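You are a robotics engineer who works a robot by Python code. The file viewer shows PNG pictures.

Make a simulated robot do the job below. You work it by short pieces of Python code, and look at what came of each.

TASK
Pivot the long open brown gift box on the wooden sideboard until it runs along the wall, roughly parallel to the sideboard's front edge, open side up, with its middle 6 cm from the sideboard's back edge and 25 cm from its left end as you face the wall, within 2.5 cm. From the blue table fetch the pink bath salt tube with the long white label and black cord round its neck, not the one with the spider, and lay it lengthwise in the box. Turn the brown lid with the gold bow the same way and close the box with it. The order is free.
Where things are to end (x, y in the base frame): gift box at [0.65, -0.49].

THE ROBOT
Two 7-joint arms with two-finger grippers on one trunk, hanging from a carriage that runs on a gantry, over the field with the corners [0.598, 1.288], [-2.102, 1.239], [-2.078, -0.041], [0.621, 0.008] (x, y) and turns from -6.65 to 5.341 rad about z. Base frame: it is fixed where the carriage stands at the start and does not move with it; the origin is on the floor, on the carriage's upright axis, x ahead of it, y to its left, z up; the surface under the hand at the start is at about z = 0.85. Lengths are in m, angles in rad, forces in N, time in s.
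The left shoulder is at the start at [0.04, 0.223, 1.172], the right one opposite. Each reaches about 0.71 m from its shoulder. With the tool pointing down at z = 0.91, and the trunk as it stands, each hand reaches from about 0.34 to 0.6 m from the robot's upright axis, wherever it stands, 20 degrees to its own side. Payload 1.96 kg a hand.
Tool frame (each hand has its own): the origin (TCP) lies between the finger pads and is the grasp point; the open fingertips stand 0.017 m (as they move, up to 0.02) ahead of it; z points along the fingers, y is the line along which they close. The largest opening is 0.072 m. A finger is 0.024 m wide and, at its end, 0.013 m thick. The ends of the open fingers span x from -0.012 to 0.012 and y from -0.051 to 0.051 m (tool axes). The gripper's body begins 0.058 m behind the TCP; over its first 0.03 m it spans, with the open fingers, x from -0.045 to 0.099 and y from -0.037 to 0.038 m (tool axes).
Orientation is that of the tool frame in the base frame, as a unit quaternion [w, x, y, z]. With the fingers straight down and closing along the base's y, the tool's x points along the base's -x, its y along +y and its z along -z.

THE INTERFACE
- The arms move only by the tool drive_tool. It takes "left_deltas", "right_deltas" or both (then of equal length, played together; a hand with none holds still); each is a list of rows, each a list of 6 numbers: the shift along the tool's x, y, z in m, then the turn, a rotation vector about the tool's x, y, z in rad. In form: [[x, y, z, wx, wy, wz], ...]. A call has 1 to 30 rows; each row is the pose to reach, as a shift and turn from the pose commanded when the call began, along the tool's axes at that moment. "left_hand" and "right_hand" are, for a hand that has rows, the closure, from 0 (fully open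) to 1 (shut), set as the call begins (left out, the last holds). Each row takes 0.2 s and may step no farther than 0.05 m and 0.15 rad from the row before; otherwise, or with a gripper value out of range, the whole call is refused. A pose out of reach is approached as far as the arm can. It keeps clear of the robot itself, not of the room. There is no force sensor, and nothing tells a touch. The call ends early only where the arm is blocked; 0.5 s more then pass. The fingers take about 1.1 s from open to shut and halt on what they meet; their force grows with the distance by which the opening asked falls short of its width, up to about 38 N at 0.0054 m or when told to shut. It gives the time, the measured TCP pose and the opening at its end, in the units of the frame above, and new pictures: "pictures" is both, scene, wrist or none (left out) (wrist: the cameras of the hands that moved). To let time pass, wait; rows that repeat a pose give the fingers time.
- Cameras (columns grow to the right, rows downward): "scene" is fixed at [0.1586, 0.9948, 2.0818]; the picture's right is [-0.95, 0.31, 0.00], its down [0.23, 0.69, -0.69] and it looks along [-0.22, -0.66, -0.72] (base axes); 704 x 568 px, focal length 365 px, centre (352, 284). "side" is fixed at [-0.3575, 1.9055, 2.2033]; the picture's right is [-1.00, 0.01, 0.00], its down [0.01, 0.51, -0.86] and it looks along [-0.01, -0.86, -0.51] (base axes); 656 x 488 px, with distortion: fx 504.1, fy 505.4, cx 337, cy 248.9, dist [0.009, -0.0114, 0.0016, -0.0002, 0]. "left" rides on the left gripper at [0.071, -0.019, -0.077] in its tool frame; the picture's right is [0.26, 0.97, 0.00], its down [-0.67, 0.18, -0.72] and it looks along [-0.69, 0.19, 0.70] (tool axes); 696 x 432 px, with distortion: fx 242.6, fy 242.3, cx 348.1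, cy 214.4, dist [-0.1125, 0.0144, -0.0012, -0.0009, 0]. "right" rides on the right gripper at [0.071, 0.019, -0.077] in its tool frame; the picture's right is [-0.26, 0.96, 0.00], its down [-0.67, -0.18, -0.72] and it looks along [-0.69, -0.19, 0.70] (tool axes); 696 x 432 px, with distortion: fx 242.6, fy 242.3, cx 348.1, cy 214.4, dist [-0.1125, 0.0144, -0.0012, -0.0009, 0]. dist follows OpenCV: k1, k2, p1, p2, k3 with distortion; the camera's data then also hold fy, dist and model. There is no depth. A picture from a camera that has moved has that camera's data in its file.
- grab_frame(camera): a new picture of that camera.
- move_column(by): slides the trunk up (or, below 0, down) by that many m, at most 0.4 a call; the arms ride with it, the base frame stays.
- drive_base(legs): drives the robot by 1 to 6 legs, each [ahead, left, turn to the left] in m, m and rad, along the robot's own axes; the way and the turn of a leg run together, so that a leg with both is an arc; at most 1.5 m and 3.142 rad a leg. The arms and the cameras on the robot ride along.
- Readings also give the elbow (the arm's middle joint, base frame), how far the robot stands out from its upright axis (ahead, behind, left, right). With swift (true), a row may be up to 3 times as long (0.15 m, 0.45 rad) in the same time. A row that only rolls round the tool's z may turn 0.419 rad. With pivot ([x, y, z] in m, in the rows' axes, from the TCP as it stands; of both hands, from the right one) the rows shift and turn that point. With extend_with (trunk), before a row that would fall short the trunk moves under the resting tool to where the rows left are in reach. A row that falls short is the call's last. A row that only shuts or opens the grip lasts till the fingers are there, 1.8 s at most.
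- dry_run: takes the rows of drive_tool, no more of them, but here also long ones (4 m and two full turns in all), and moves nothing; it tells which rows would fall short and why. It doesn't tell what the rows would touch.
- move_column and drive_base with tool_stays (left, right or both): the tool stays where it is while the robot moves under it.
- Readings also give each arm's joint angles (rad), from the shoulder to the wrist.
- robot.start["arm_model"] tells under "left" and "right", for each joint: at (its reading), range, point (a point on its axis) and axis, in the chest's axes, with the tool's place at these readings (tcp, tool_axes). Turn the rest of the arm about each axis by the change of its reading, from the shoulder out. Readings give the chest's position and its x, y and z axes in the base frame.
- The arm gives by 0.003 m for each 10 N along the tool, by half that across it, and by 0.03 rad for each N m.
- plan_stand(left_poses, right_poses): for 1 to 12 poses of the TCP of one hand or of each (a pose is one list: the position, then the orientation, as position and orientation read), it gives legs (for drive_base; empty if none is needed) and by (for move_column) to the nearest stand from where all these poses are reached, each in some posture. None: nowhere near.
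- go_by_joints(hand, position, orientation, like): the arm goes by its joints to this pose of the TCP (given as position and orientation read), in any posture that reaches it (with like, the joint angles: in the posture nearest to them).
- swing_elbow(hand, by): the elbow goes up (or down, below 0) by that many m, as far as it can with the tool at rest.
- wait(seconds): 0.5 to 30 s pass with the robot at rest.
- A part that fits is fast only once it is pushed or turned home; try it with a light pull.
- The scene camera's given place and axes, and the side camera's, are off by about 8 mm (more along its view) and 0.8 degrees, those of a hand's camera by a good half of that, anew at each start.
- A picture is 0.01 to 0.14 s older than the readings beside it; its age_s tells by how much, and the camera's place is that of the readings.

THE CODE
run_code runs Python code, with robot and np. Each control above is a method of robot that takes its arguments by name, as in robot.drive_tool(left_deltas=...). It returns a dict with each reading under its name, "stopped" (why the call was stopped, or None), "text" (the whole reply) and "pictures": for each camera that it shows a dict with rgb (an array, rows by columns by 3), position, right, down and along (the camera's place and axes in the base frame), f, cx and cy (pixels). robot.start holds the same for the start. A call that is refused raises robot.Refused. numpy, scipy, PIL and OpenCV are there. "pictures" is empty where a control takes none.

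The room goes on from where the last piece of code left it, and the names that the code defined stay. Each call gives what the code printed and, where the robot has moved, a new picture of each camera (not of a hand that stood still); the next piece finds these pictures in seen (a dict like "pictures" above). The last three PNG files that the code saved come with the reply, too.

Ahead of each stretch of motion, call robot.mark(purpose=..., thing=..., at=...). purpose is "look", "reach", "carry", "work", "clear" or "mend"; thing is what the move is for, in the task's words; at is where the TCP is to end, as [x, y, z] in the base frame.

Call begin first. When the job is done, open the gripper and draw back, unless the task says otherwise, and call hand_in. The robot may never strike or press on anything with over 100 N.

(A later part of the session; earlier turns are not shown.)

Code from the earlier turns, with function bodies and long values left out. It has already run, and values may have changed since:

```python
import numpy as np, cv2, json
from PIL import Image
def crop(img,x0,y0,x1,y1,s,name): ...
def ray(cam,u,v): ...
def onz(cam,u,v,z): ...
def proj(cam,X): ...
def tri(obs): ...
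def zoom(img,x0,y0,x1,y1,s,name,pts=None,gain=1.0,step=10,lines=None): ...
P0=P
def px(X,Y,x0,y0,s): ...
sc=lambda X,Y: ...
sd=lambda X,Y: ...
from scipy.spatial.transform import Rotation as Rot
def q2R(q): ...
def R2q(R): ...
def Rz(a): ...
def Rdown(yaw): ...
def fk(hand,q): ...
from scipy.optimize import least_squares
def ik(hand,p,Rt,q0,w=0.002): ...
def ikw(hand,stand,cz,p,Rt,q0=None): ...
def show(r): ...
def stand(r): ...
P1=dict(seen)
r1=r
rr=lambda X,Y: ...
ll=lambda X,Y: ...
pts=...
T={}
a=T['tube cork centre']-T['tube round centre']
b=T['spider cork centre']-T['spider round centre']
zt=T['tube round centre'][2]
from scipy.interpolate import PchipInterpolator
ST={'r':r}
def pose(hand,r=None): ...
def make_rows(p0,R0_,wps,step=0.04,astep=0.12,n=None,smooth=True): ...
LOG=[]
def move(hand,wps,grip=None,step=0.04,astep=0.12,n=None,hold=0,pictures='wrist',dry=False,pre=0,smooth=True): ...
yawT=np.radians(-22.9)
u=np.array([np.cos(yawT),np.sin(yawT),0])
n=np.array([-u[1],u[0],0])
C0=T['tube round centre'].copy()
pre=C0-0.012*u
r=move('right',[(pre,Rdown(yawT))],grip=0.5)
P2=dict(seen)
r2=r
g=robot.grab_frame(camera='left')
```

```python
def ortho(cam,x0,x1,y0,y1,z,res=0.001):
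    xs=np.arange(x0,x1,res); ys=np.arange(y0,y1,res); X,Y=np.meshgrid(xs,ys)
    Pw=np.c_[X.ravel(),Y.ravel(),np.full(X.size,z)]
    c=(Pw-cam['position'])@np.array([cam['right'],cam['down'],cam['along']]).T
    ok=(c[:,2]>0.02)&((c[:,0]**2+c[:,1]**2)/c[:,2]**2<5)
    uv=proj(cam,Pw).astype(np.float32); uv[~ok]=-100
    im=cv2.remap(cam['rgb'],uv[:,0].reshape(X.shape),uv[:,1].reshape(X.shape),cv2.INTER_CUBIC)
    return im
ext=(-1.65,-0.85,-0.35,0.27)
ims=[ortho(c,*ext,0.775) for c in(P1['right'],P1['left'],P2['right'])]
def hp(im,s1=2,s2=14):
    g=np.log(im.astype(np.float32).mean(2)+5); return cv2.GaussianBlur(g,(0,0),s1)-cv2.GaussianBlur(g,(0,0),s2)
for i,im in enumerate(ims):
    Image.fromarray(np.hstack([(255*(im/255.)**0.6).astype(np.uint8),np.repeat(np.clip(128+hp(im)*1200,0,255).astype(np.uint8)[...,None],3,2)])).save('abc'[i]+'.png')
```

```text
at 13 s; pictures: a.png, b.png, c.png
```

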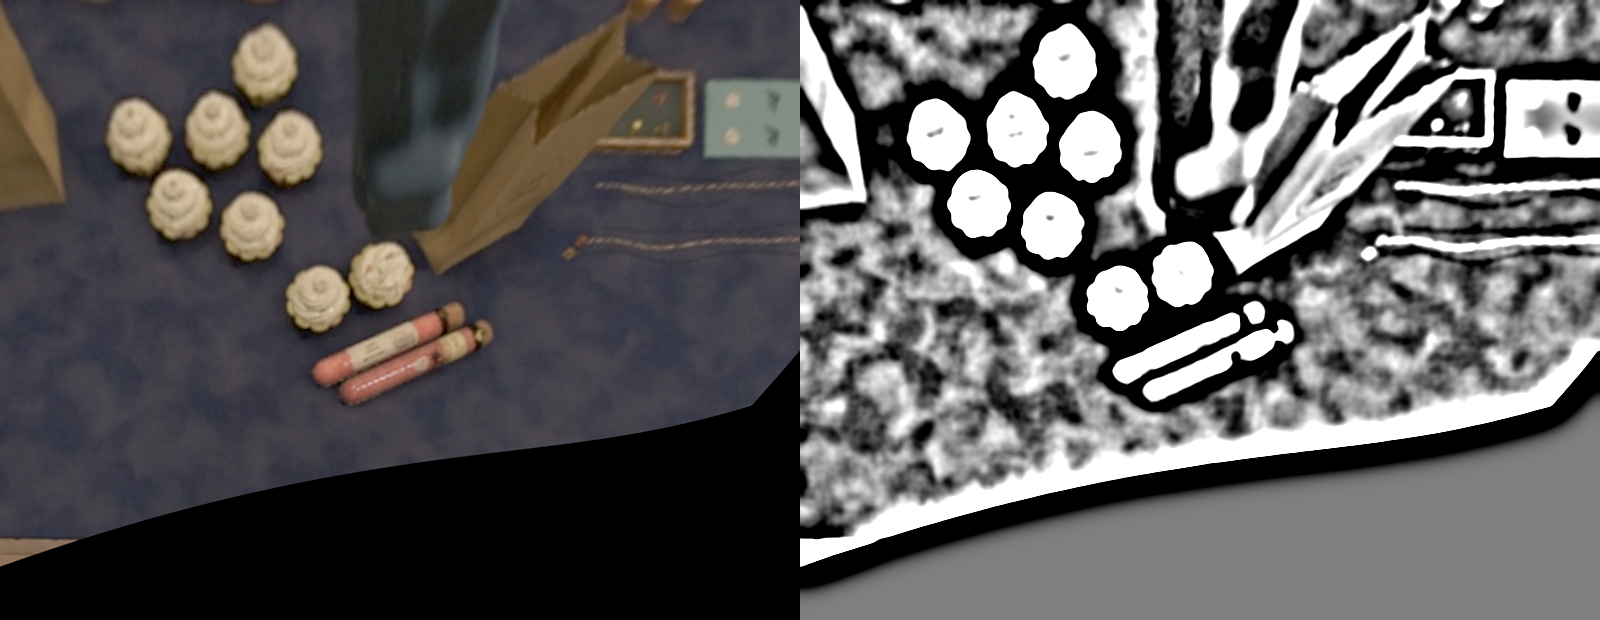

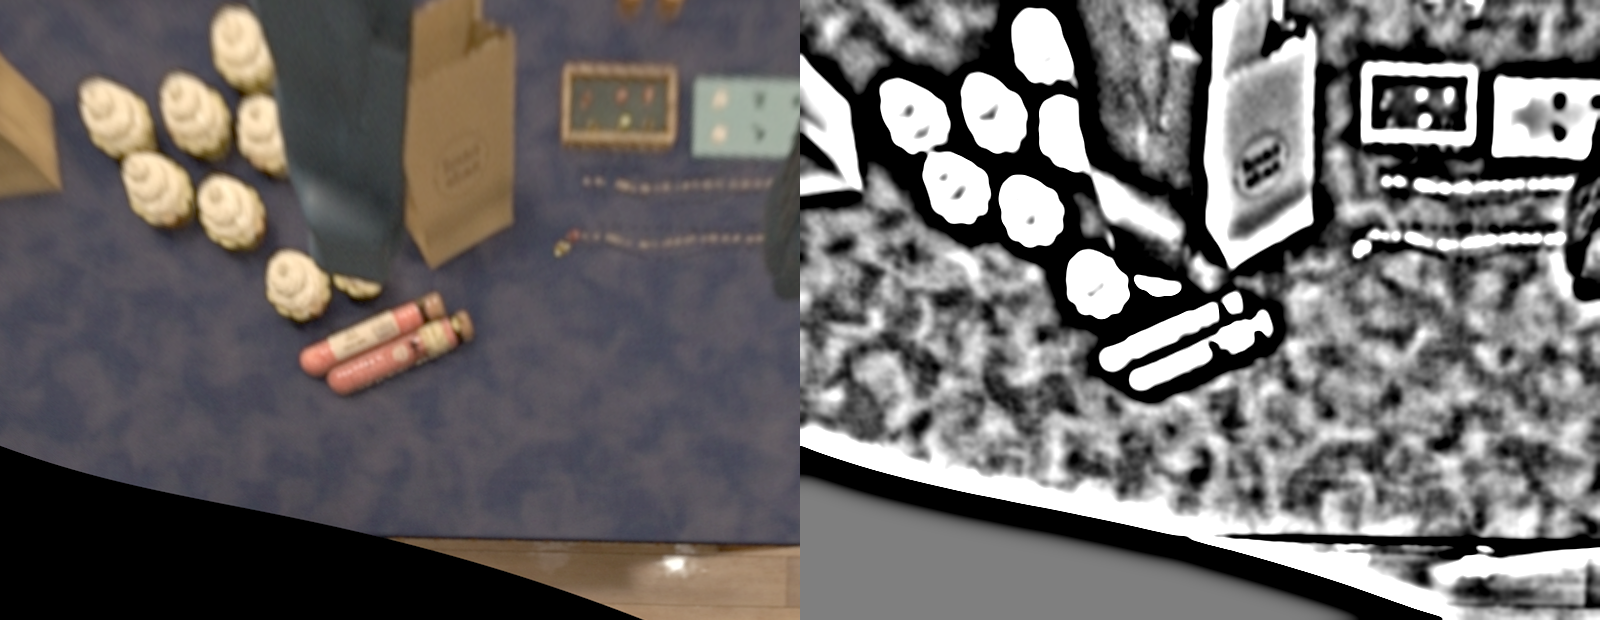

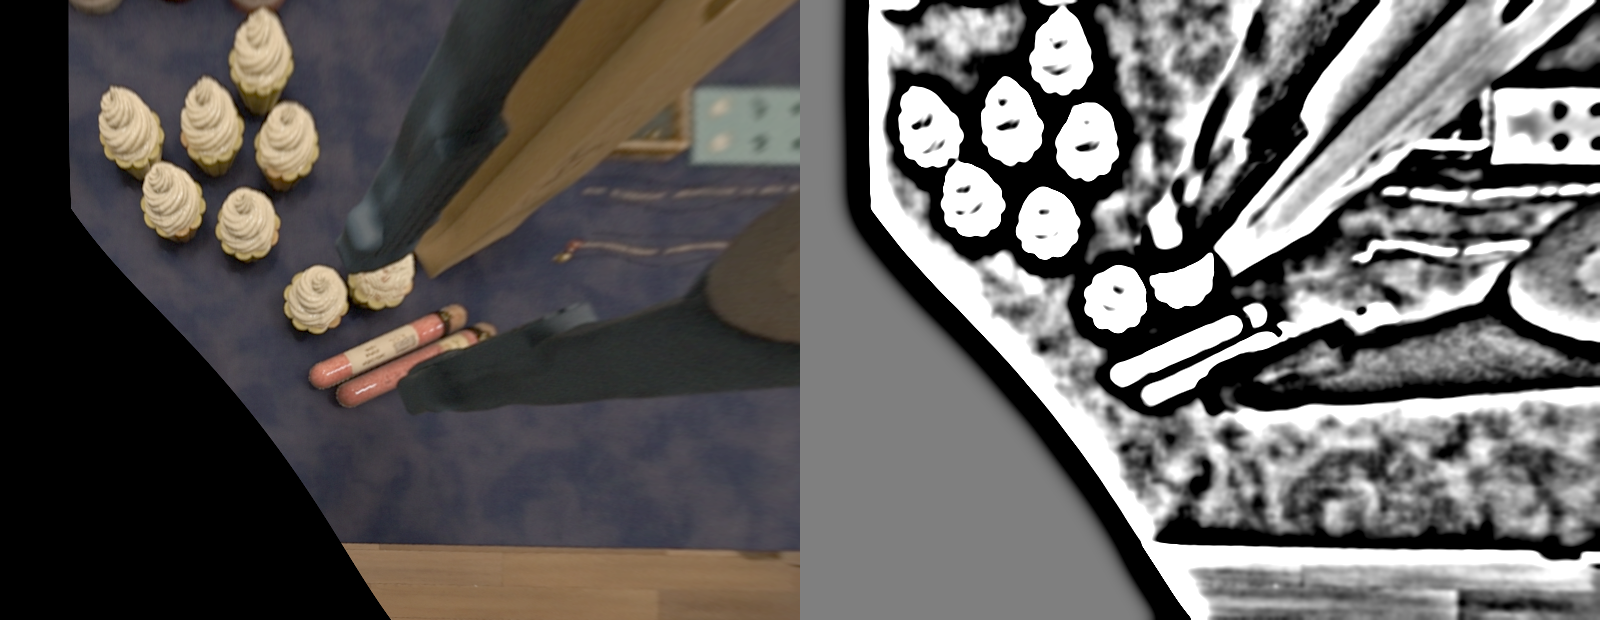

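```python
V={}
def addview(name,cam,hand): 
    c=dict(cam); c['hand']=hand; V[name]=c
addview('R0',P0['right'],'right');addview('L0',P0['left'],'left');addview('R1',P1['right'],'right');addview('L1',P1['left'],'left');addview('R2',P2['right'],'right')
addview('S1',P1['scene'],'scene');addview('D1',P1['side'],'side')
CAL={'right':np.zeros(6),'left':np.zeros(6),'scene':np.zeros(6),'side':np.zeros(6)}; VN={}
def fix(cam,hand=None,cal=None,vn=None):
    hand=hand or cam['hand']; d=(cal or CAL)[hand]
    Rg=np.array([cam['right'],cam['down'],cam['along']],float).T
    U,_,Vt=np.linalg.svd(Rg); Rg=U@Vt
    Rt=Rg@Rot.from_rotvec(d[3:]).as_matrix(); p=cam['position']+Rg@d[:3]
    if vn is not None: p=p+vn[:3]; Rt=Rot.from_rotvec(vn[3:]).as_matrix()@Rt
    c=dict(cam); c.update(position=p,right=Rt[:,0],down=Rt[:,1],along=Rt[:,2]); return c
def C(name): return fix(V[name],vn=VN.get(name))
def gripmask(cam):
    m=np.ones(cam['rgb'].shape[:2],np.uint8)
    if cam['hand']=='right':
        cv2.fillPoly(m,[np.array([[140,432],[170,345],[220,335],[222,180],[300,160],[345,160],[345,335],[385,335],[385,135],[490,132],[512,325],[540,340],[572,432]])],0)
    elif cam['hand']=='left':
        cv2.fillPoly(m,[np.array([[120,432],[165,315],[186,305],[200,140],[310,140],[310,315],[350,315],[350,160],[455,180],[460,330],[495,345],[515,432]])],0)
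    return m
def planemask(cam,kind):
    a=cv2.GaussianBlur(cam['rgb'].astype(np.float32),(0,0),1.0); r_,g_,b_=a[...,0],a[...,1],a[...,2]
    if kind=='blue': m=(b_>r_*0.93)&(r_<80)&(g_<r_*1.12+2)&(r_>12)
    elif kind=='wood': m=(r_>g_*1.2)&(r_<g_*1.75)&(b_>g_*0.68)&(r_>35)
    return (m&(gripmask(cam)>0)).astype(np.uint8)
def orthohp(name,ext,z,kind,res,s1,s2,excl=()):
    cam=C(name); im=ortho(cam,*ext,z,res)
    mc=dict(cam); mc['rgb']=planemask(cam,kind)*255; m=(ortho(mc,*ext,z,res)>250).astype(np.uint8)
    for poly in excl:
        cv2.fillPoly(m,[np.round((np.array(poly)-[ext[0],ext[2]])/res).astype(np.int32)],0)
    m=cv2.erode(m,np.ones((9,9),np.uint8)).astype(np.float32)
    g=np.log(im.astype(np.float32).mean(2)+5)
    f=lambda s:cv2.GaussianBlur(g*m,(0,0),s)/(cv2.GaussianBlur(m,(0,0),s)+1e-4)
    return (f(s1)-f(s2))*m,m
def match(a,b,ext,z,kind,res=0.001,half=28,srch=14,stride=28,s1=1.8,s2=9,thr=0.6,excl=()):
    A,ma=orthohp(a,ext,z,kind,res,s1,s2,excl);B,mb=orthohp(b,ext,z,kind,res,s1,s2,excl); out=[]; ca,cb=C(a),C(b)
    H,W=A.shape; k=half+srch
    for y in range(k,H-k,stride):
        for x in range(k,W-k,stride):
            if ma[y-half:y+half,x-half:x+half].mean()<.9 or mb[y-half:y+half,x-half:x+half].mean()<.9: continue
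            s=cv2.matchTemplate(B[y-k:y+k,x-k:x+k],A[y-half:y+half,x-half:x+half],cv2.TM_CCOEFF_NORMED)
            j,i=np.unravel_index(s.argmax(),s.shape)
            if s[j,i]<thr or min(i,j)<1 or max(i,j)>=2*srch: continue
            gx=(s[j,i+1]-s[j,i-1])/2; gy=(s[j+1,i]-s[j-1,i])/2
            Hs=np.array([[s[j,i+1]+s[j,i-1]-2*s[j,i],(s[j+1,i+1]+s[j-1,i-1]-s[j+1,i-1]-s[j-1,i+1])/4],[0,s[j+1,i]+s[j-1,i]-2*s[j,i]]]); Hs[1,0]=Hs[0,1]
            if np.linalg.eigvalsh(-Hs)[0]<=1e-4: continue
            dd=-np.linalg.solve(Hs,[gx,gy])
            if np.abs(dd).max()>1.5: continue
            pa=np.array([ext[0]+(x-.5)*res,ext[2]+(y-.5)*res,z]); pb=pa+np.r_[(np.array([i,j])+dd-srch)*res,0]
            w,v=np.linalg.eigh(-Hs); Wm=(v*np.sqrt(w/w.max()))@v.T
            out.append((proj(ca,pa)[0],proj(cb,pb)[0],Wm,s[j,i],pb-pa,pa))
    return out
PM={}
extT=(-1.9,-0.5,-0.5,0.21)
for a,b in[('R1','L1'),('R1','R2'),('L1','R2')]:
    PM[(a,b,'table')]=m=match(a,b,extT,0.78,'blue'); print(a,b,len(m),np.mean([x[3] for x in m]),np.median([x[4] for x in m],0))
extS=(0.15,0.9,-0.54,-0.09)
PM[('R0','L0','side')]=m=match('R0','L0',extS,0.85,'wood',s1=1.2,s2=6,half=32,excl=[[(0.27,-0.34),(0.56,-0.3),(0.54,-0.1),(0.27,-0.14)],[(0.68,-0.35),(0.95,-0.48),(0.95,-0.15),(0.8,-0.15)]]); print(len(m),np.median([x[4] for x in m],0))
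```

```text
R1 L1 88 0.9421995 [ 0.     -0.0083  0.    ]
R1 R2 7 0.8998857 [-0.0016  0.0027  0.    ]
L1 R2 66 0.8587796 [0.0018 0.0055 0.    ]
numpy/_core/fromnumeric.py:3860: RuntimeWarning: Mean of empty slice.
  return _methods._mean(a, axis=axis, dtype=dtype,
numpy/_core/_methods.py:144: RuntimeWarning: invalid value encountered in scalar divide
  ret = ret.dtype.type(ret / rcount)
0 nan
at 13 s; pictures: none, as the robot has not moved
```

```python
def rays(cam,uv):
    uv=np.atleast_2d(np.array(uv,float)); fx=cam['f']; fy=cam.get('fy',fx)
    K=np.array([[fx,0,cam['cx']],[0,fy,cam['cy']],[0,0,1]],float)
    p=cv2.undistortPointsIter(uv[:,None,:],K,np.array(cam.get('dist',np.zeros(5)),float),None,None,(3,100,1e-9))[:,0]
    return np.c_[p,np.ones(len(p))]
def Rm_(cam): return np.array([cam['right'],cam['down'],cam['along']]).T
PT={}
def addpt(name,view,uv): PT.setdefault(name,{})[view]=np.array(uv,float)
z1=lambda X,Y:px(X,Y,385,35,9); z2=lambda X,Y:px(X,Y,180,75,9); z3=lambda X,Y:px(X,Y,250,70,6)
for k,a,b,c in[('tc',(310,362),(290,245),(600,175)),('sc',(458,228),(425,187),(796,238)),('barcode',(725,445),(635,462),(732,608)),('bag',(860,745),(825,752),(558,832)),('cup',(293,797),(182,592),(205,490)),('charm',(1105,415),(958,572),(893,850)),('charm2',(908,555),None,(730,793)),('text',(560,437),(478,398),(672,475))]:
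    addpt(k,'R1',z1(*a)); addpt(k,'R2',z3(*c))
    if b: addpt(k,'L1',z2(*b))
# sideboard points
za=lambda X,Y:px(X,Y,230,0,4); zb=lambda X,Y:px(X,Y,0,0,4)
for k,a,b in[('sbBL',(392,1118),(474,1003)),('boxA',(628,981),(634,946)),('boxB',(562,1070),(588,1005)),('boxAb',(623,922),(668,892)),('bluecorner',(614,376),(606,424)),('bluecorner2',(231,487),(258,376)),('bluemid',(416,428),(419,398)),('bluemid2',(298,84),(306,70)),('spot',(519,847),(562,790)),('knot',(673,808),(700,805)),('rib1',(726,315),(647,421)),('rib2',(748,369),(668,470)),('bowknot',(912,277),(762,452))]:
    addpt(k,'R0',za(*a)); addpt(k,'L0',zb(*b))
H={'table':0.78,'side':0.85}; HP={'table':(0.77,0.1),'side':(0.85,0.01),'floor':(0,1e-4)}; XP={}
EXTRA=[]
def BA(verbose=True):
    hands=['right','left']; used=sorted({v for k in PM for v in k[:2] if len(PM[k])}|{v for p in PT.values() for v in p})
    pl=list(H); names=[k for k in PT if len(PT[k])>1]
    pre={k:(rays(V[k[0]],[x[0] for x in m]),rays(V[k[1]],[x[1] for x in m]),np.array([x[2] for x in m])) for k,m in PM.items() if len(m)}
    prr={k:{v:rays(V[v],uv)[0] for v,uv in PT[k].items()} for k in names}
    def unpack(x):
        cal=dict(CAL); i=0
        for h in hands: cal[h]=x[i:i+6]; i+=6
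        vn={v:x[i+6*j:i+6*j+6] for j,v in enumerate(used)}; i+=6*len(used)
        return cal,vn,dict(zip(pl,x[i:]))
    def f(x,out=None):
        cal,vn,hh=unpack(x); cs={v:fix(V[v],cal=cal,vn=vn[v]) for v in used}; res=[]
        for h in hands: res+= [cal[h][:3]/0.003,cal[h][3:]/0.006]
        for v in used: res+=[vn[v][:3]/0.0006,vn[v][3:]/0.001]
        res.append(np.array([(hh[p]-HP[p][0])/HP[p][1] for p in pl]))
        for k,(ra,rb,Wm) in pre.items():
            Q=[]
            for v,rr_ in((k[0],ra),(k[1],rb)):
                d=rr_@Rm_(cs[v]).T; o=cs[v]['position']; Q.append(o+d*((hh[k[2]]-o[2])/d[:,2])[:,None])
            rng=np.maximum(np.linalg.norm(Q[0]-cs[k[0]]['position'],axis=1),np.linalg.norm(Q[1]-cs[k[1]]['position'],axis=1))
            e=np.einsum('nij,nj->ni',Wm,(Q[0]-Q[1])[:,:2])/(rng[:,None]*0.002); e=e/np.sqrt(1+(e**2).sum(1,keepdims=True)/9); res.append(e.ravel())
            if out is not None: out[k]=round(float(np.sqrt((e**2).mean())),2)
        for k in names:
            A=np.zeros((3,3));b=np.zeros(3);L_=[]
            for v,d in prr[k].items():
                d=Rm_(cs[v])@d; d=d/np.linalg.norm(d); M=np.eye(3)-np.outer(d,d); L_.append((cs[v]['position'],M))
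            w=np.ones(len(L_))
            for it in range(2):
                X=np.linalg.solve(sum(wi*M for wi,(o,M) in zip(w,L_)),sum(wi*M@o for wi,(o,M) in zip(w,L_))); w=np.array([1/np.sum((X-o)**2) for o,M in L_])
            e=np.concatenate([M@(X-o)/np.linalg.norm(X-o)/0.0025 for o,M in L_]); res.append(e)
            if out is not None: XP[k]=X; out[k]=(X.round(4).tolist(),round(float(np.abs(e).max()),1))
        for fn in EXTRA: res.append(np.atleast_1d(fn(cal,cs,hh)))
        return np.concatenate(res)
    x0=np.r_[CAL['right'],CAL['left'],np.concatenate([VN.get(v,np.zeros(6)) for v in used]),[H[p] for p in pl]]
    s=least_squares(f,x0,x_scale=0.001,diff_step=None)
    cal,vn,hh=unpack(s.x); CAL.update(cal); VN.update(vn); H.update(hh); out={}; f(s.x,out)
    sd_=np.sqrt(np.diag(np.linalg.inv(s.jac.T@s.jac)))
    if verbose:
        for k,v in out.items(): print(k,v)
    print('right',CAL['right'],sd_[:6]); print('left',CAL['left'],sd_[6:12]); print(H,sd_[-len(pl):],'cost',s.cost)
    if verbose:
        for v in used: print(v,VN[v])
BA()
```

```text
('R1', 'L1', 'table') 0.17
('R1', 'R2', 'table') 0.42
('L1', 'R2', 'table') 0.41
tc ([-1.3312, 0.0241, 0.7786], 1.5)
sc ([-1.304, 0.0423, 0.7778], 1.4)
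barcode ([-1.2573, -0.0023, 0.7873], 0.6)
bag ([-1.2159, -0.0776, 0.7653], 0.3)
cup ([-1.3426, -0.0416, 0.8166], 1.8)
charm ([-1.188, -0.0079, 0.7909], 1.2)
charm2 ([-1.2212, -0.0278, 0.7895], 0.0)
text ([-1.2885, 0.0063, 0.7915], 0.4)
sbBL ([0.8879, -0.5429, 0.8535], 0.0)
boxA ([0.7142, -0.3529, 0.8961], 0.5)
boxB ([0.786, -0.4021, 0.8972], 0.1)
boxAb ([0.7113, -0.3515, 0.8582], 0.2)
bluecorner ([0.4294, -0.3095, 0.8592], 0.6)
bluecorner2 ([0.4304, -0.449, 0.8657], 0.2)
bluemid ([0.4262, -0.3778, 0.8695], 0.3)
bluemid2 ([0.3219, -0.3808, 0.8648], 0.3)
spot ([0.6435, -0.3931, 0.8563], 0.1)
knot ([0.6349, -0.3155, 0.8573], 0.1)
rib1 ([0.4103, -0.2742, 0.8857], 0.1)
rib2 ([0.4276, -0.2694, 0.8866], 0.1)
bowknot ([0.4056, -0.2238, 0.9022], 0.5)
right [-0.0003 -0.0017  0.0035  0.0004 -0.0059 -0.0083] [0.001  0.0017 0.0017 0.0014 0.0032 0.0031]
left [ 0.0045  0.0014 -0.004   0.0115  0.0028  0.0071] [0.0014 0.002  0.0019 0.0024 0.0033 0.0032]
{'table': np.float64(0.7655360127939687), 'side': np.float64(0.85)} [0.0029 0.01  ] cost 38.02155824476167
L0 [ 0.0005  0.0001  0.0001  0.0001 -0.0004  0.0003]
L1 [ 0.      0.0006  0.0001  0.0007  0.     -0.0004]
R0 [-0.0005 -0.0001 -0.0001 -0.0001  0.0003  0.0001]
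R1 [ 0.0001 -0.0006 -0.0003 -0.0008  0.      0.0005]
R2 [-0.0001  0.0001  0.0002  0.0002  0.0005 -0.0005]
at 13 s; pictures: none, as the robot has not moved
```

```python
def toolcam(cam,rd,hand,cal=None):
    # the corrected camera in the tool frame
    c=fix(cam,hand,cal); p,Rt=pose(hand,rd); c=dict(c)
    c['position']=Rt.T@(c['position']-p)
    for k in('right','down','along'): c[k]=Rt.T@c[k]
    return c
Z={'right':np.zeros(6),'left':np.zeros(6)}
for nm,cam,rd,h in[('R0',P0['right'],robot.start,'right'),('R1',P1['right'],r1,'right'),('R2',P2['right'],r2,'right'),('L0',P0['left'],robot.start,'left'),('L1',P1['left'],r1,'left')]:
    print(nm,toolcam(cam,rd,h,Z)['position'],toolcam(cam,rd,h,Z)['along'],toolcam(cam,rd,h)['position'])
def tipbox(w,z=0.017,t=0.013):
    return [np.array([[.012,s*w/2,z],[.012,s*(w/2+t),z],[-.012,s*(w/2+t),z],[-.012,s*w/2,z],[.012,s*w/2,z],[.012,s*w/2,z-.025]]) for s in(1,-1)]
tc=toolcam(P0['right'],robot.start,'right')
zoom(P0['right']['rgb'],215,120,515,300,5,'a.png',gain=1.8,lines=[proj(tc,b) for b in tipbox(.072)])
tc=toolcam(P2['right'],r2,'right')
zoom(P2['right']['rgb'],215,120,515,300,5,'b.png',gain=2.2,lines=[proj(tc,b) for b in tipbox(.0358,.0195)])
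tc=toolcam(P0['left'],robot.start,'left')
zoom(P0['left']['rgb'],180,120,480,300,5,'c.png',gain=1.8,lines=[proj(tc,b) for b in tipbox(.072)])
```

```text
R0 [ 0.0689  0.0189 -0.0784] [-0.6899 -0.1879  0.6991] [ 0.0677  0.0183 -0.0747]
R1 [ 0.0712  0.0184 -0.0797] [-0.6925 -0.1856  0.6972] [ 0.07    0.0178 -0.076 ]
R2 [ 0.0716  0.0198 -0.0799] [-0.6913 -0.1858  0.6982] [ 0.0703  0.0192 -0.0762]
L0 [ 0.0696 -0.0192 -0.0769] [-0.6901  0.1865  0.6993] [ 0.0726 -0.0153 -0.0806]
L1 [ 0.0696 -0.0187 -0.0781] [-0.6924  0.1879  0.6967] [ 0.0726 -0.0149 -0.0819]
at 13 s; pictures: a.png, b.png, c.png
```

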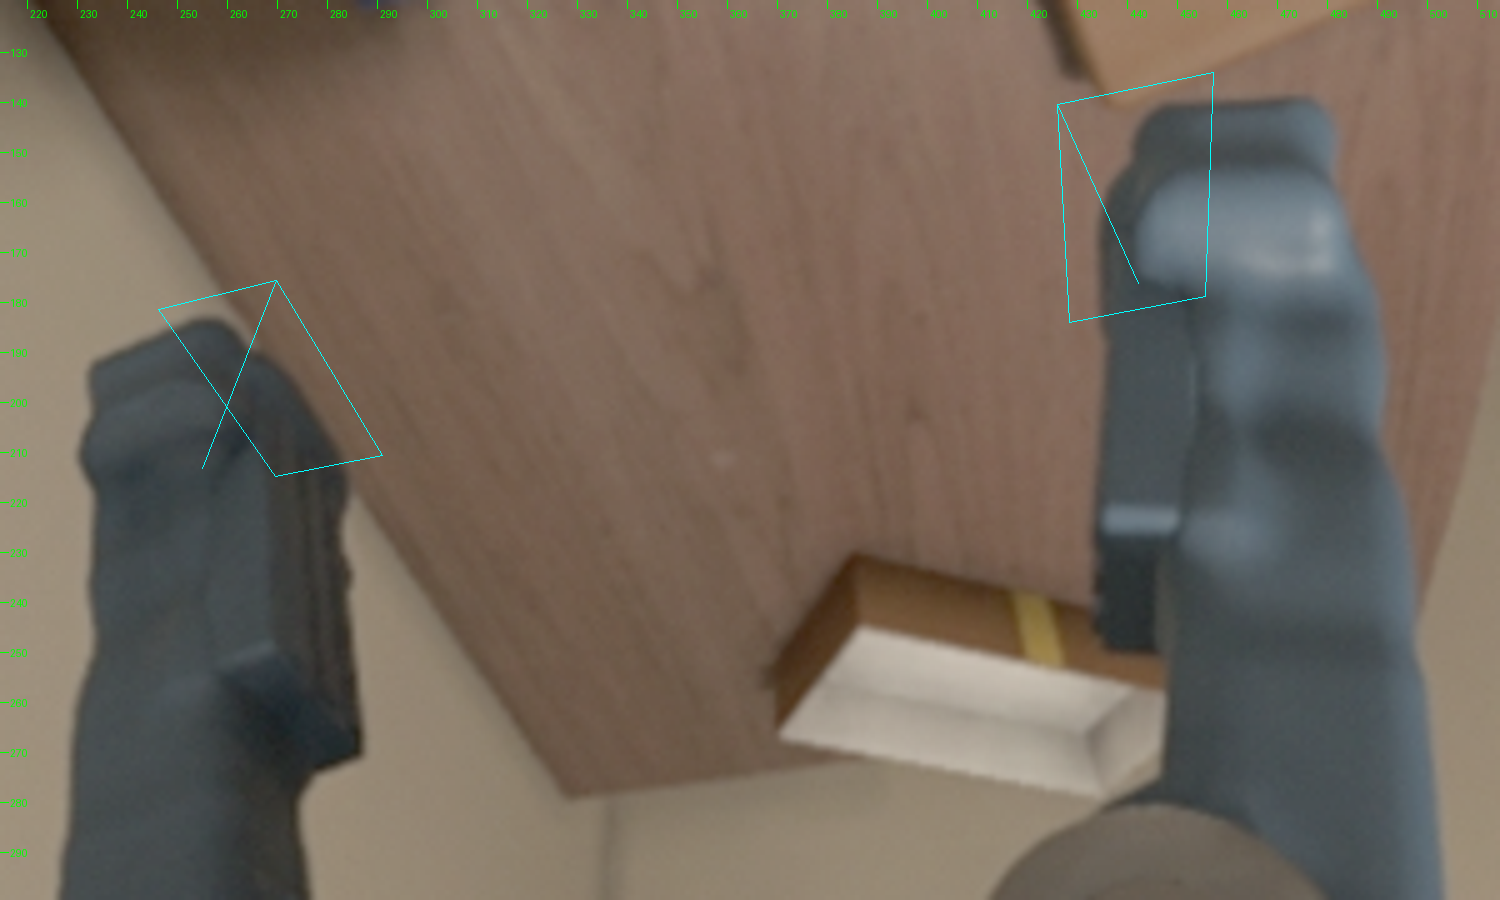

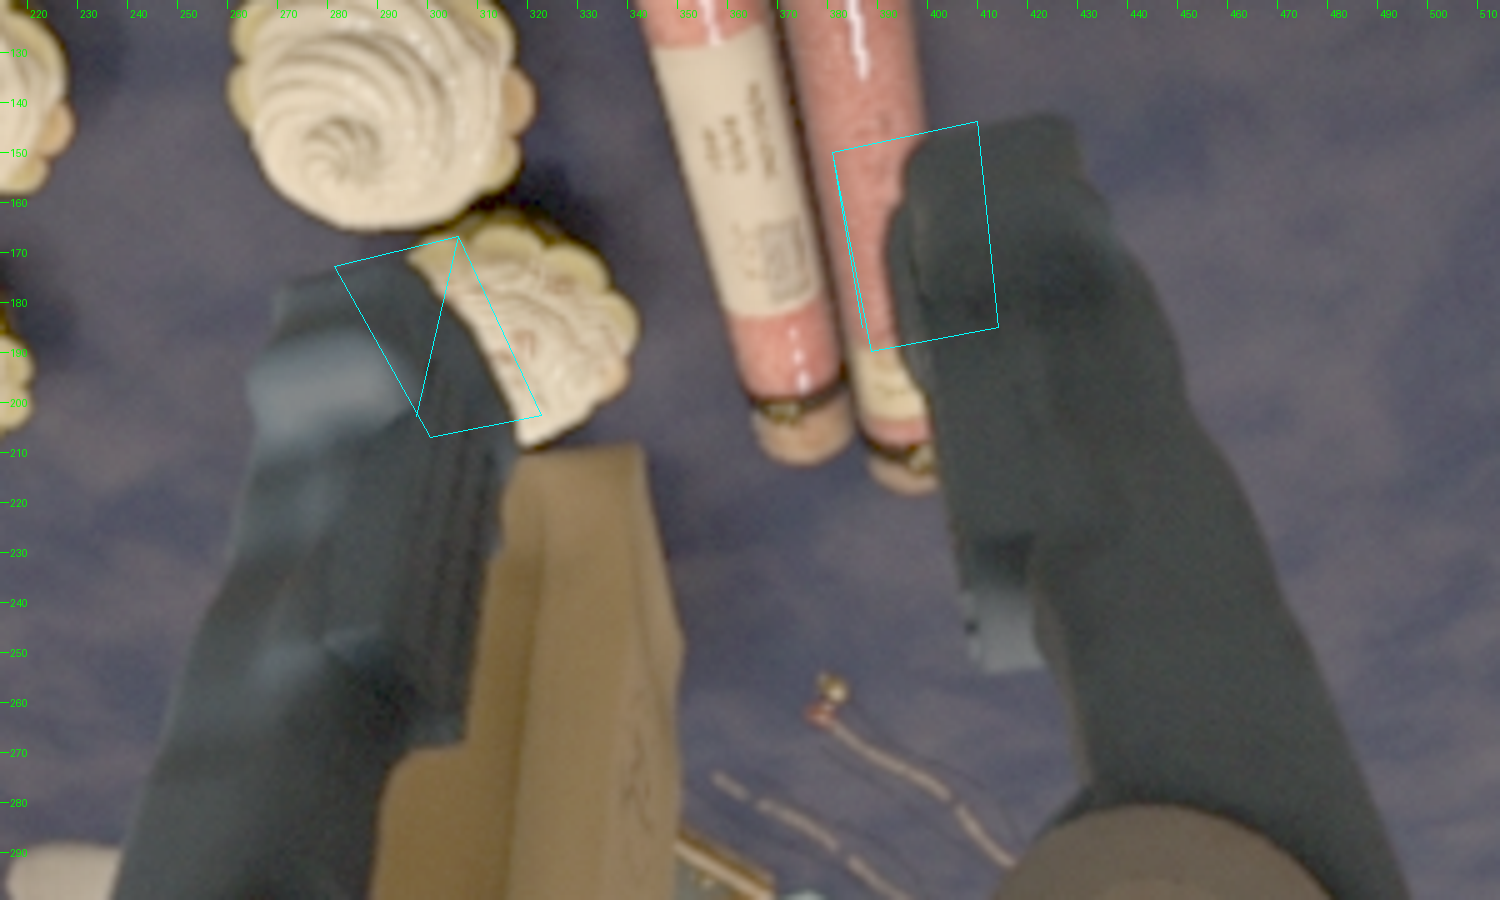

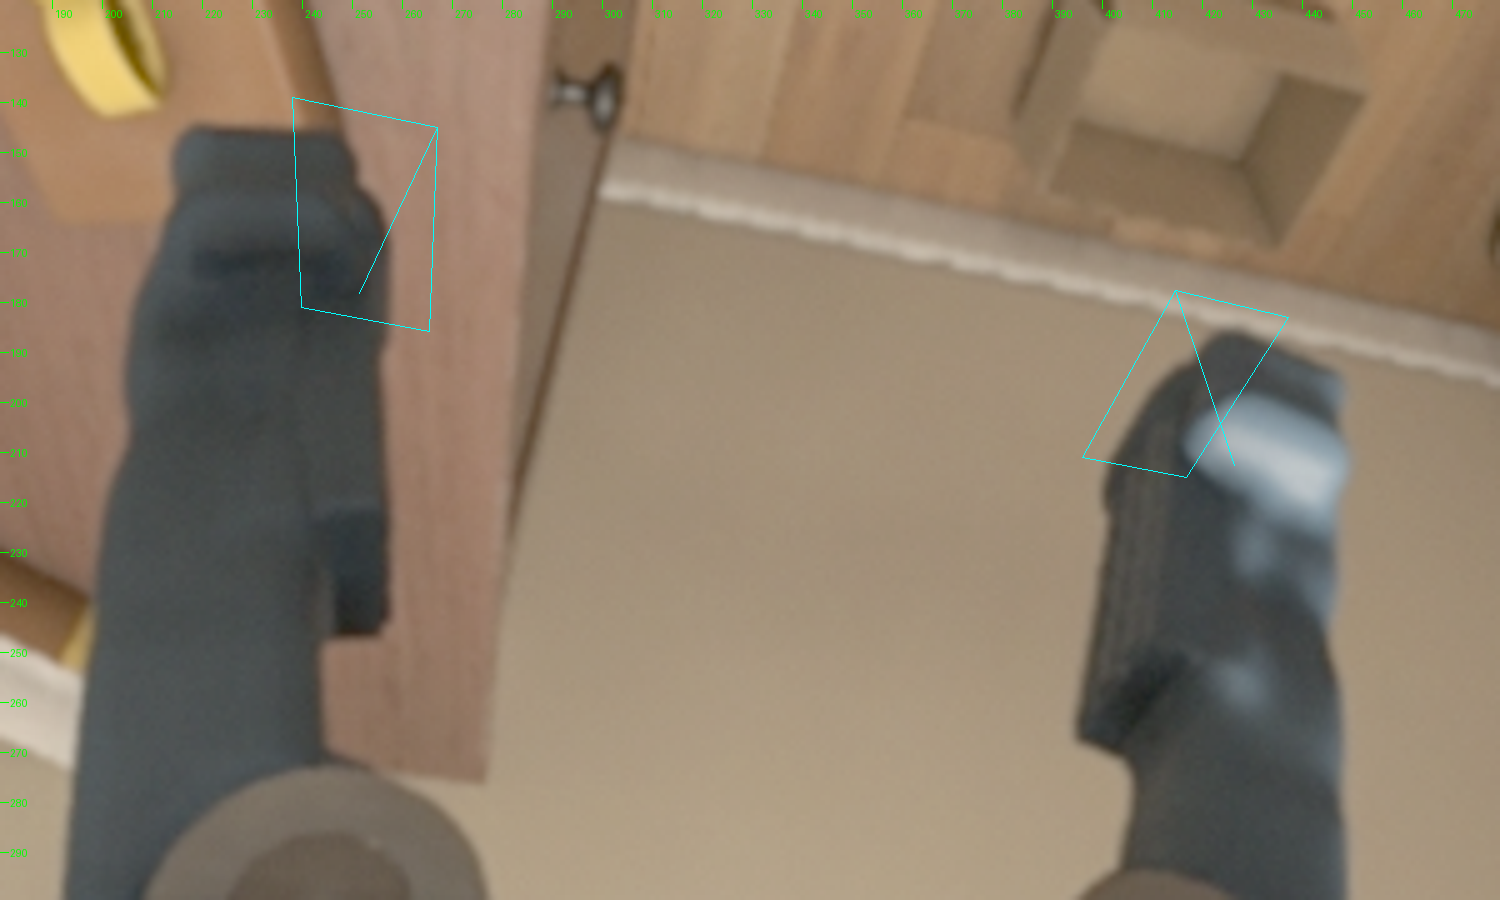

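```python
C0=XP['tc'].copy()
print([(k,round((XP[k]-C0)@u,4),round((XP[k]-C0)@n,4)) for k in('sc','barcode','cup','charm','charm2','text')])
tgt=C0-0.015*u; tgt[2]=0.828
robot.mark(purpose='reach',thing='free end of the pink bath salt tube with the long white label',at=[float(C0[0]-0.007*u[0]),float(C0[1]-0.007*u[1]),0.79])
r=move('right',[(tgt,Rdown(yawT))],grip=1-0.0315/0.072,step=0.025)
addview('R3',r['pictures']['right'],'right'); r3=r
zoom(V['R3']['rgb'],215,80,515,300,5,'a.png',gain=1.9,pts=proj(C('R3'),np.array([XP[k] for k in('tc','sc','barcode','cup','charm','charm2','text','bag')])))
```

```text
[('sc', np.float64(0.0179), np.float64(0.0273)), ('barcode', np.float64(0.0783), np.float64(0.0044)), ('cup', np.float64(0.015), np.float64(-0.065)), ('charm', np.float64(0.1443), np.float64(0.0262)), ('charm2', np.float64(0.1215), np.float64(-0.005)), ('text', np.float64(0.0462), np.float64(0.0002))]
right 7 rows; stopped None pos [-1.3451  0.0305  0.8277] err [-0.0001  0.0005 -0.0003] rot err [-0.0039  0.0008  0.001 ] w 0.0321 q [1.923, 0.037, -0.108, 1.482, -0.098, -0.436, -1.169] t 15.1
right joints allow a turn about the tool's z of [5.061, -2.443]
at 15 s; pictures: scene, right, side, a.png
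```

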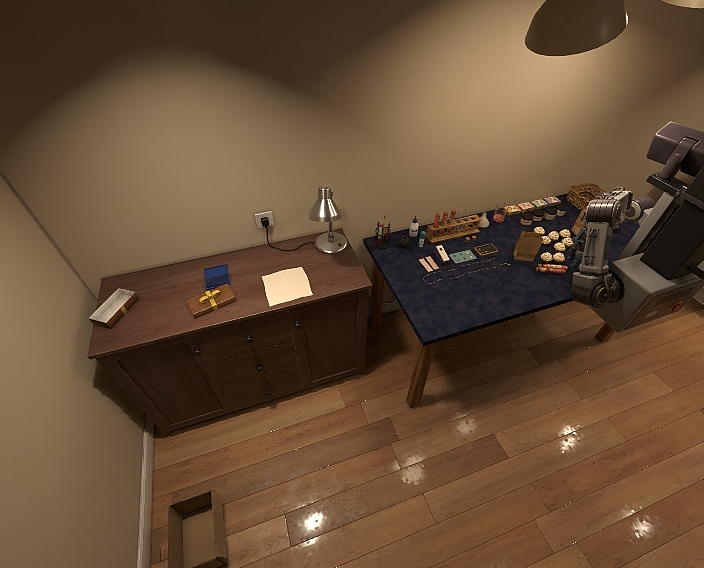

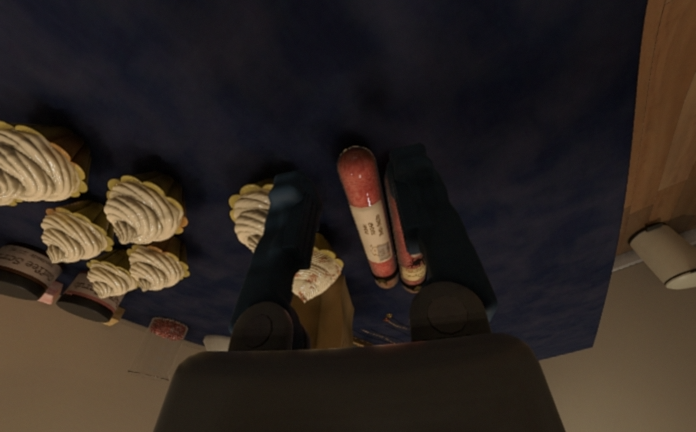

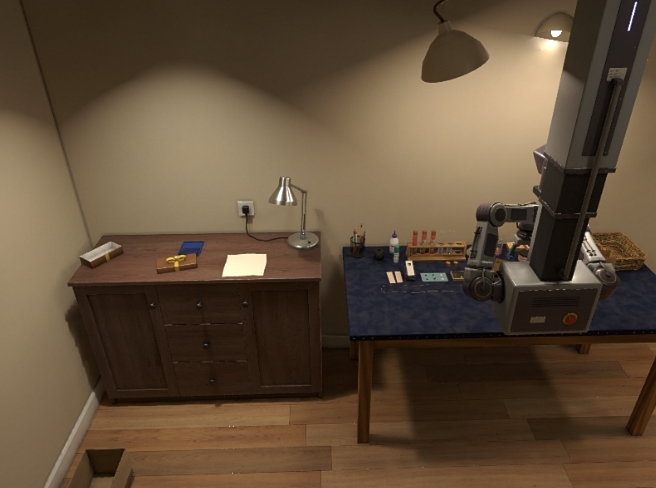

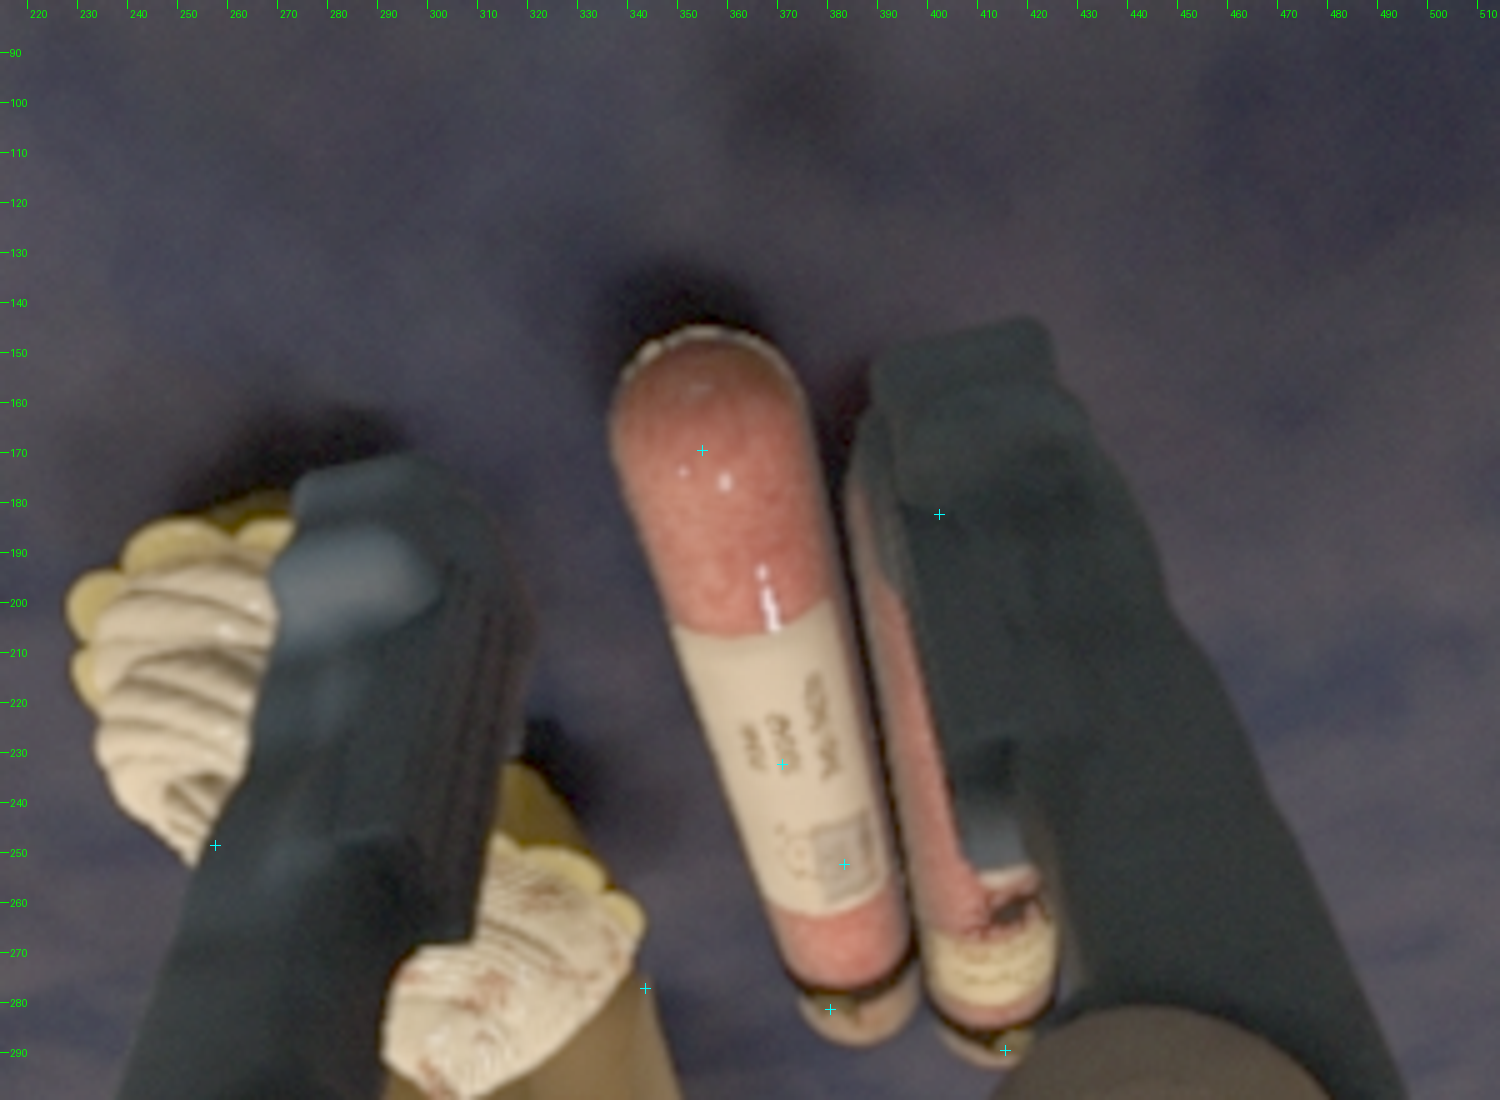

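```python
z4=lambda X,Y:px(X,Y,215,80,5)
for k,p_ in[('tc',(709,424)),('barcode',(843,858)),('text',(785,745)),('charm2',(830,1008)),('bag',(643,985))]: addpt(k,'R3',z4(*p_))
PT['tc']['R2']=np.array(z3(601,171)); del PT['cup']
for a,b in[('R1','R3'),('L1','R3'),('R2','R3')]:
    PM[(a,b,'table')]=m=match(a,b,extT,H['table'],'blue',srch=8); print(a,b,len(m),np.median([x[4] for x in m],0) if m else None)
for a,b in[('R1','L1'),('R1','R2'),('L1','R2')]:
    PM[(a,b,'table')]=m=match(a,b,extT,H['table'],'blue',srch=8); print(a,b,len(m),np.median([x[4] for x in m],0))
BA()
C0=XP['tc'].copy()
print([(k,round((XP[k]-C0)@u,4),round((XP[k]-C0)@n,4)) for k in('sc','barcode','charm','charm2','text')])
for v in('R2','R3'): print(v,onz(C(v),*PT['tc'][v],H['table']+0.0126))
g=robot.grab_frame(camera='left'); addview('L3',g['pictures']['left'],'left')
p,Rt=pose('right')
zoom(V['L3']['rgb'],130,60,270,170,10,'b.png',gain=1.6,lines=[proj(C('L3'),b@Rt.T+p) for b in tipbox(.032,.0195)])
```

```text
R1 R3 6 [0.     0.0026 0.    ]
L1 R3 20 [-0.0038  0.0004  0.    ]
R2 R3 13 [-0.0031 -0.0002  0.    ]
R1 L1 100 [ 0.0001 -0.      0.    ]
R1 R2 13 [ 0.0004 -0.0003  0.    ]
L1 R2 71 [-0.0001  0.0001  0.    ]
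('R1', 'L1', 'table') 0.16
('R1', 'R2', 'table') 0.55
('L1', 'R2', 'table') 0.41
('R1', 'R3', 'table') 0.57
('L1', 'R3', 'table') 0.39
('R2', 'R3', 'table') 0.45
tc ([-1.3318, 0.0234, 0.7745], 1.7)
sc ([-1.3044, 0.0414, 0.7747], 1.4)
barcode ([-1.258, -0.0036, 0.7861], 1.1)
bag ([-1.2165, -0.0791, 0.7643], 1.0)
charm ([-1.1875, -0.0093, 0.7879], 1.3)
charm2 ([-1.2239, -0.0279, 0.7908], 0.8)
text ([-1.2887, 0.0051, 0.7882], 0.3)
sbBL ([0.892, -0.5459, 0.8508], 0.0)
boxA ([0.7171, -0.3545, 0.8937], 0.5)
boxB ([0.7894, -0.4041, 0.8948], 0.0)
boxAb ([0.7143, -0.3531, 0.8556], 0.2)
bluecorner ([0.4302, -0.3107, 0.8565], 0.6)
bluecorner2 ([0.4311, -0.4511, 0.8631], 0.1)
bluemid ([0.427, -0.3795, 0.8669], 0.3)
bluemid2 ([0.3219, -0.3825, 0.8621], 0.4)
spot ([0.6459, -0.395, 0.8537], 0.2)
knot ([0.6373, -0.3168, 0.8547], 0.1)
rib1 ([0.411, -0.2752, 0.8831], 0.1)
rib2 ([0.4285, -0.2703, 0.8841], 0.1)
bowknot ([0.4063, -0.2244, 0.8998], 0.6)
right [-0.0018 -0.0019  0.004   0.0002 -0.0056 -0.0073] [0.0008 0.0017 0.0017 0.0012 0.003  0.003 ]
left [ 0.0053  0.0012 -0.0047  0.0107  0.003   0.0079] [0.0012 0.0019 0.0018 0.0019 0.0032 0.0031]
{'table': np.float64(0.7623588599180487), 'side': np.float64(0.85)} [0.0024 0.01  ] cost 54.94380119538341
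L0 [ 0.0005  0.0001  0.      0.0002 -0.0003  0.0003]
L1 [ 0.      0.0006  0.0001  0.0006  0.0001 -0.0004]
R0 [-0.0005 -0.0001 -0.     -0.0002  0.0003  0.0001]
R1 [ 0.0001 -0.0006 -0.0001 -0.0009 -0.0001  0.0004]
R2 [-0.0004  0.0004 -0.0007  0.0002  0.0008 -0.0006]
R3 [ 0.0002 -0.0004  0.0007 -0.0001 -0.0002  0.0001]
[('sc', np.float64(0.0183), np.float64(0.0272)), ('barcode', np.float64(0.0785), np.float64(0.0038)), ('charm', np.float64(0.1457), np.float64(0.0259)), ('charm2', np.float64(0.1193), np.float64(-0.0053)), ('text', np.float64(0.0468), np.float64(-0.0002))]
R2 [-1.3324  0.0237  0.775 ]
R3 [-1.3321  0.0238  0.775 ]
at 15 s; pictures: b.png
```

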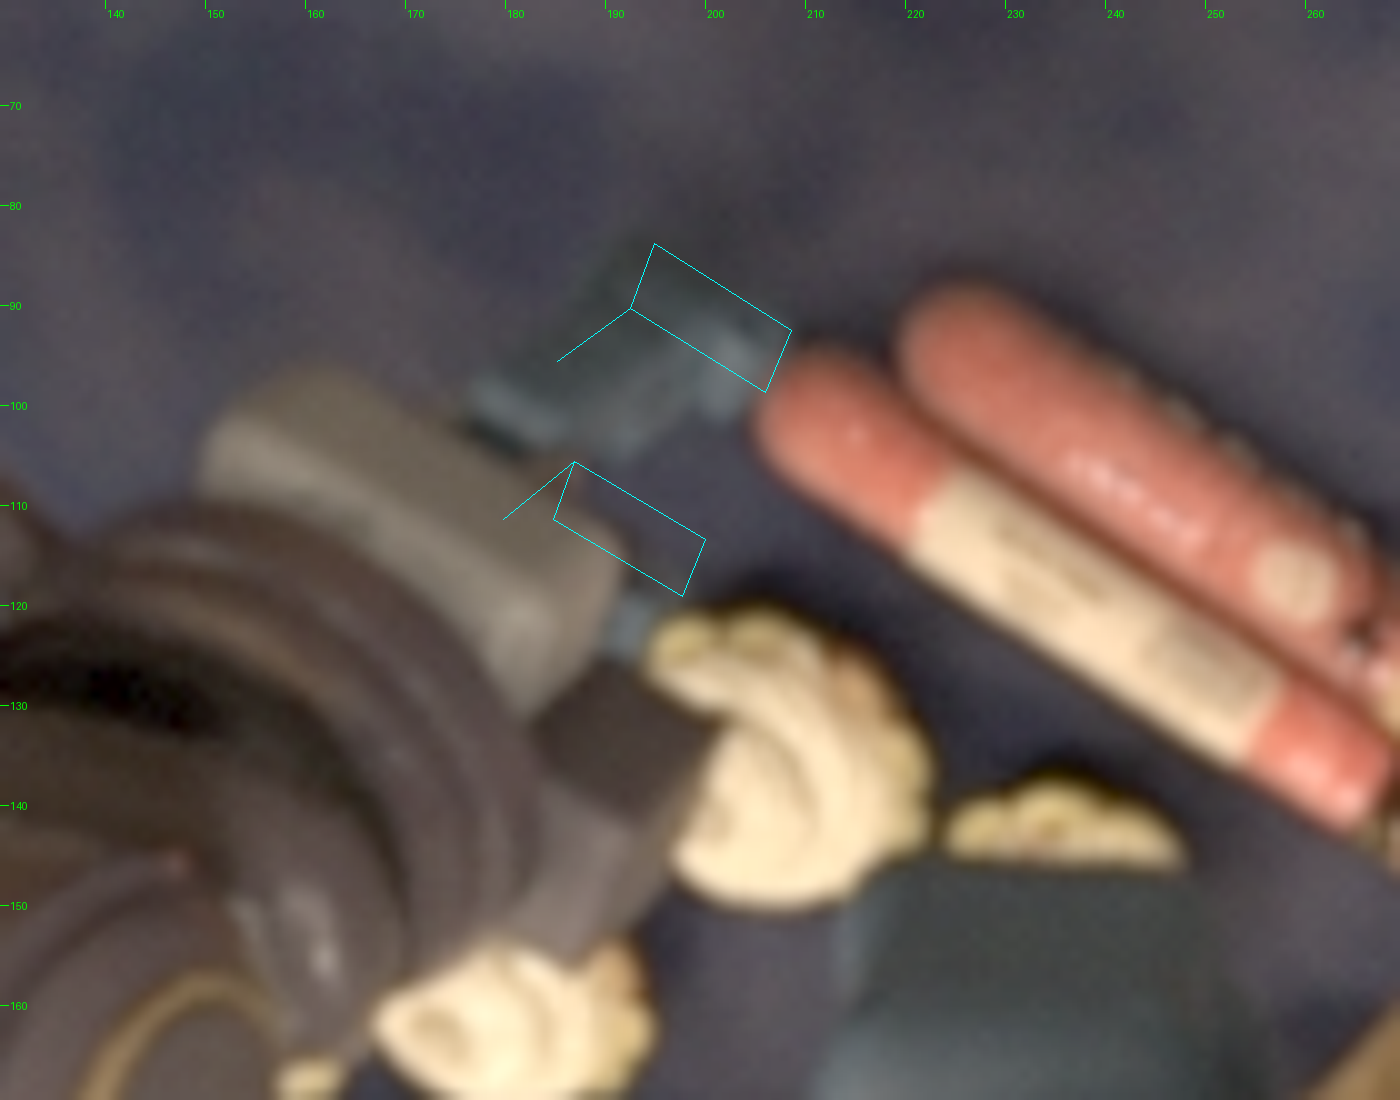

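```python
C0=np.array([-1.3321,0.0237,0.7745])
w1=C0-0.0135*u; w1[2]=0.797
w2=C0-0.006*u; w2[2]=0.7855
r=move('right',[(w1,Rdown(yawT)),(w2,Rdown(yawT))],step=0.012)
addview('R4',r['pictures']['right'],'right'); r4=r
zoom(V['R4']['rgb'],215,110,515,350,5,'a.png',gain=2.2,pts=proj(C('R4'),np.array([XP[k] for k in('tc','sc','barcode','charm','charm2','text','bag')])))
g=robot.grab_frame(camera='left'); addview('L4',g['pictures']['left'],'left')
p,Rt=pose('right')
zoom(V['L4']['rgb'],160,60,300,170,10,'b.png',gain=1.6,lines=[proj(C('L4'),b@Rt.T+p) for b in tipbox(.032,.0195)])
```

```text
right 6 rows; stopped None pos [-1.3375  0.0249  0.7851] err [ 0.0001 -0.0011 -0.0004] rot err [-0.0039  0.0008 -0.001 ] w 0.0321 q [1.765, 0.03, -0.089, 1.335, -0.087, -0.424, -1.147] t 16.8
right joints allow a turn about the tool's z of [5.236, -2.793]
at 17 s; pictures: scene, right, side, a.png, b.png
```

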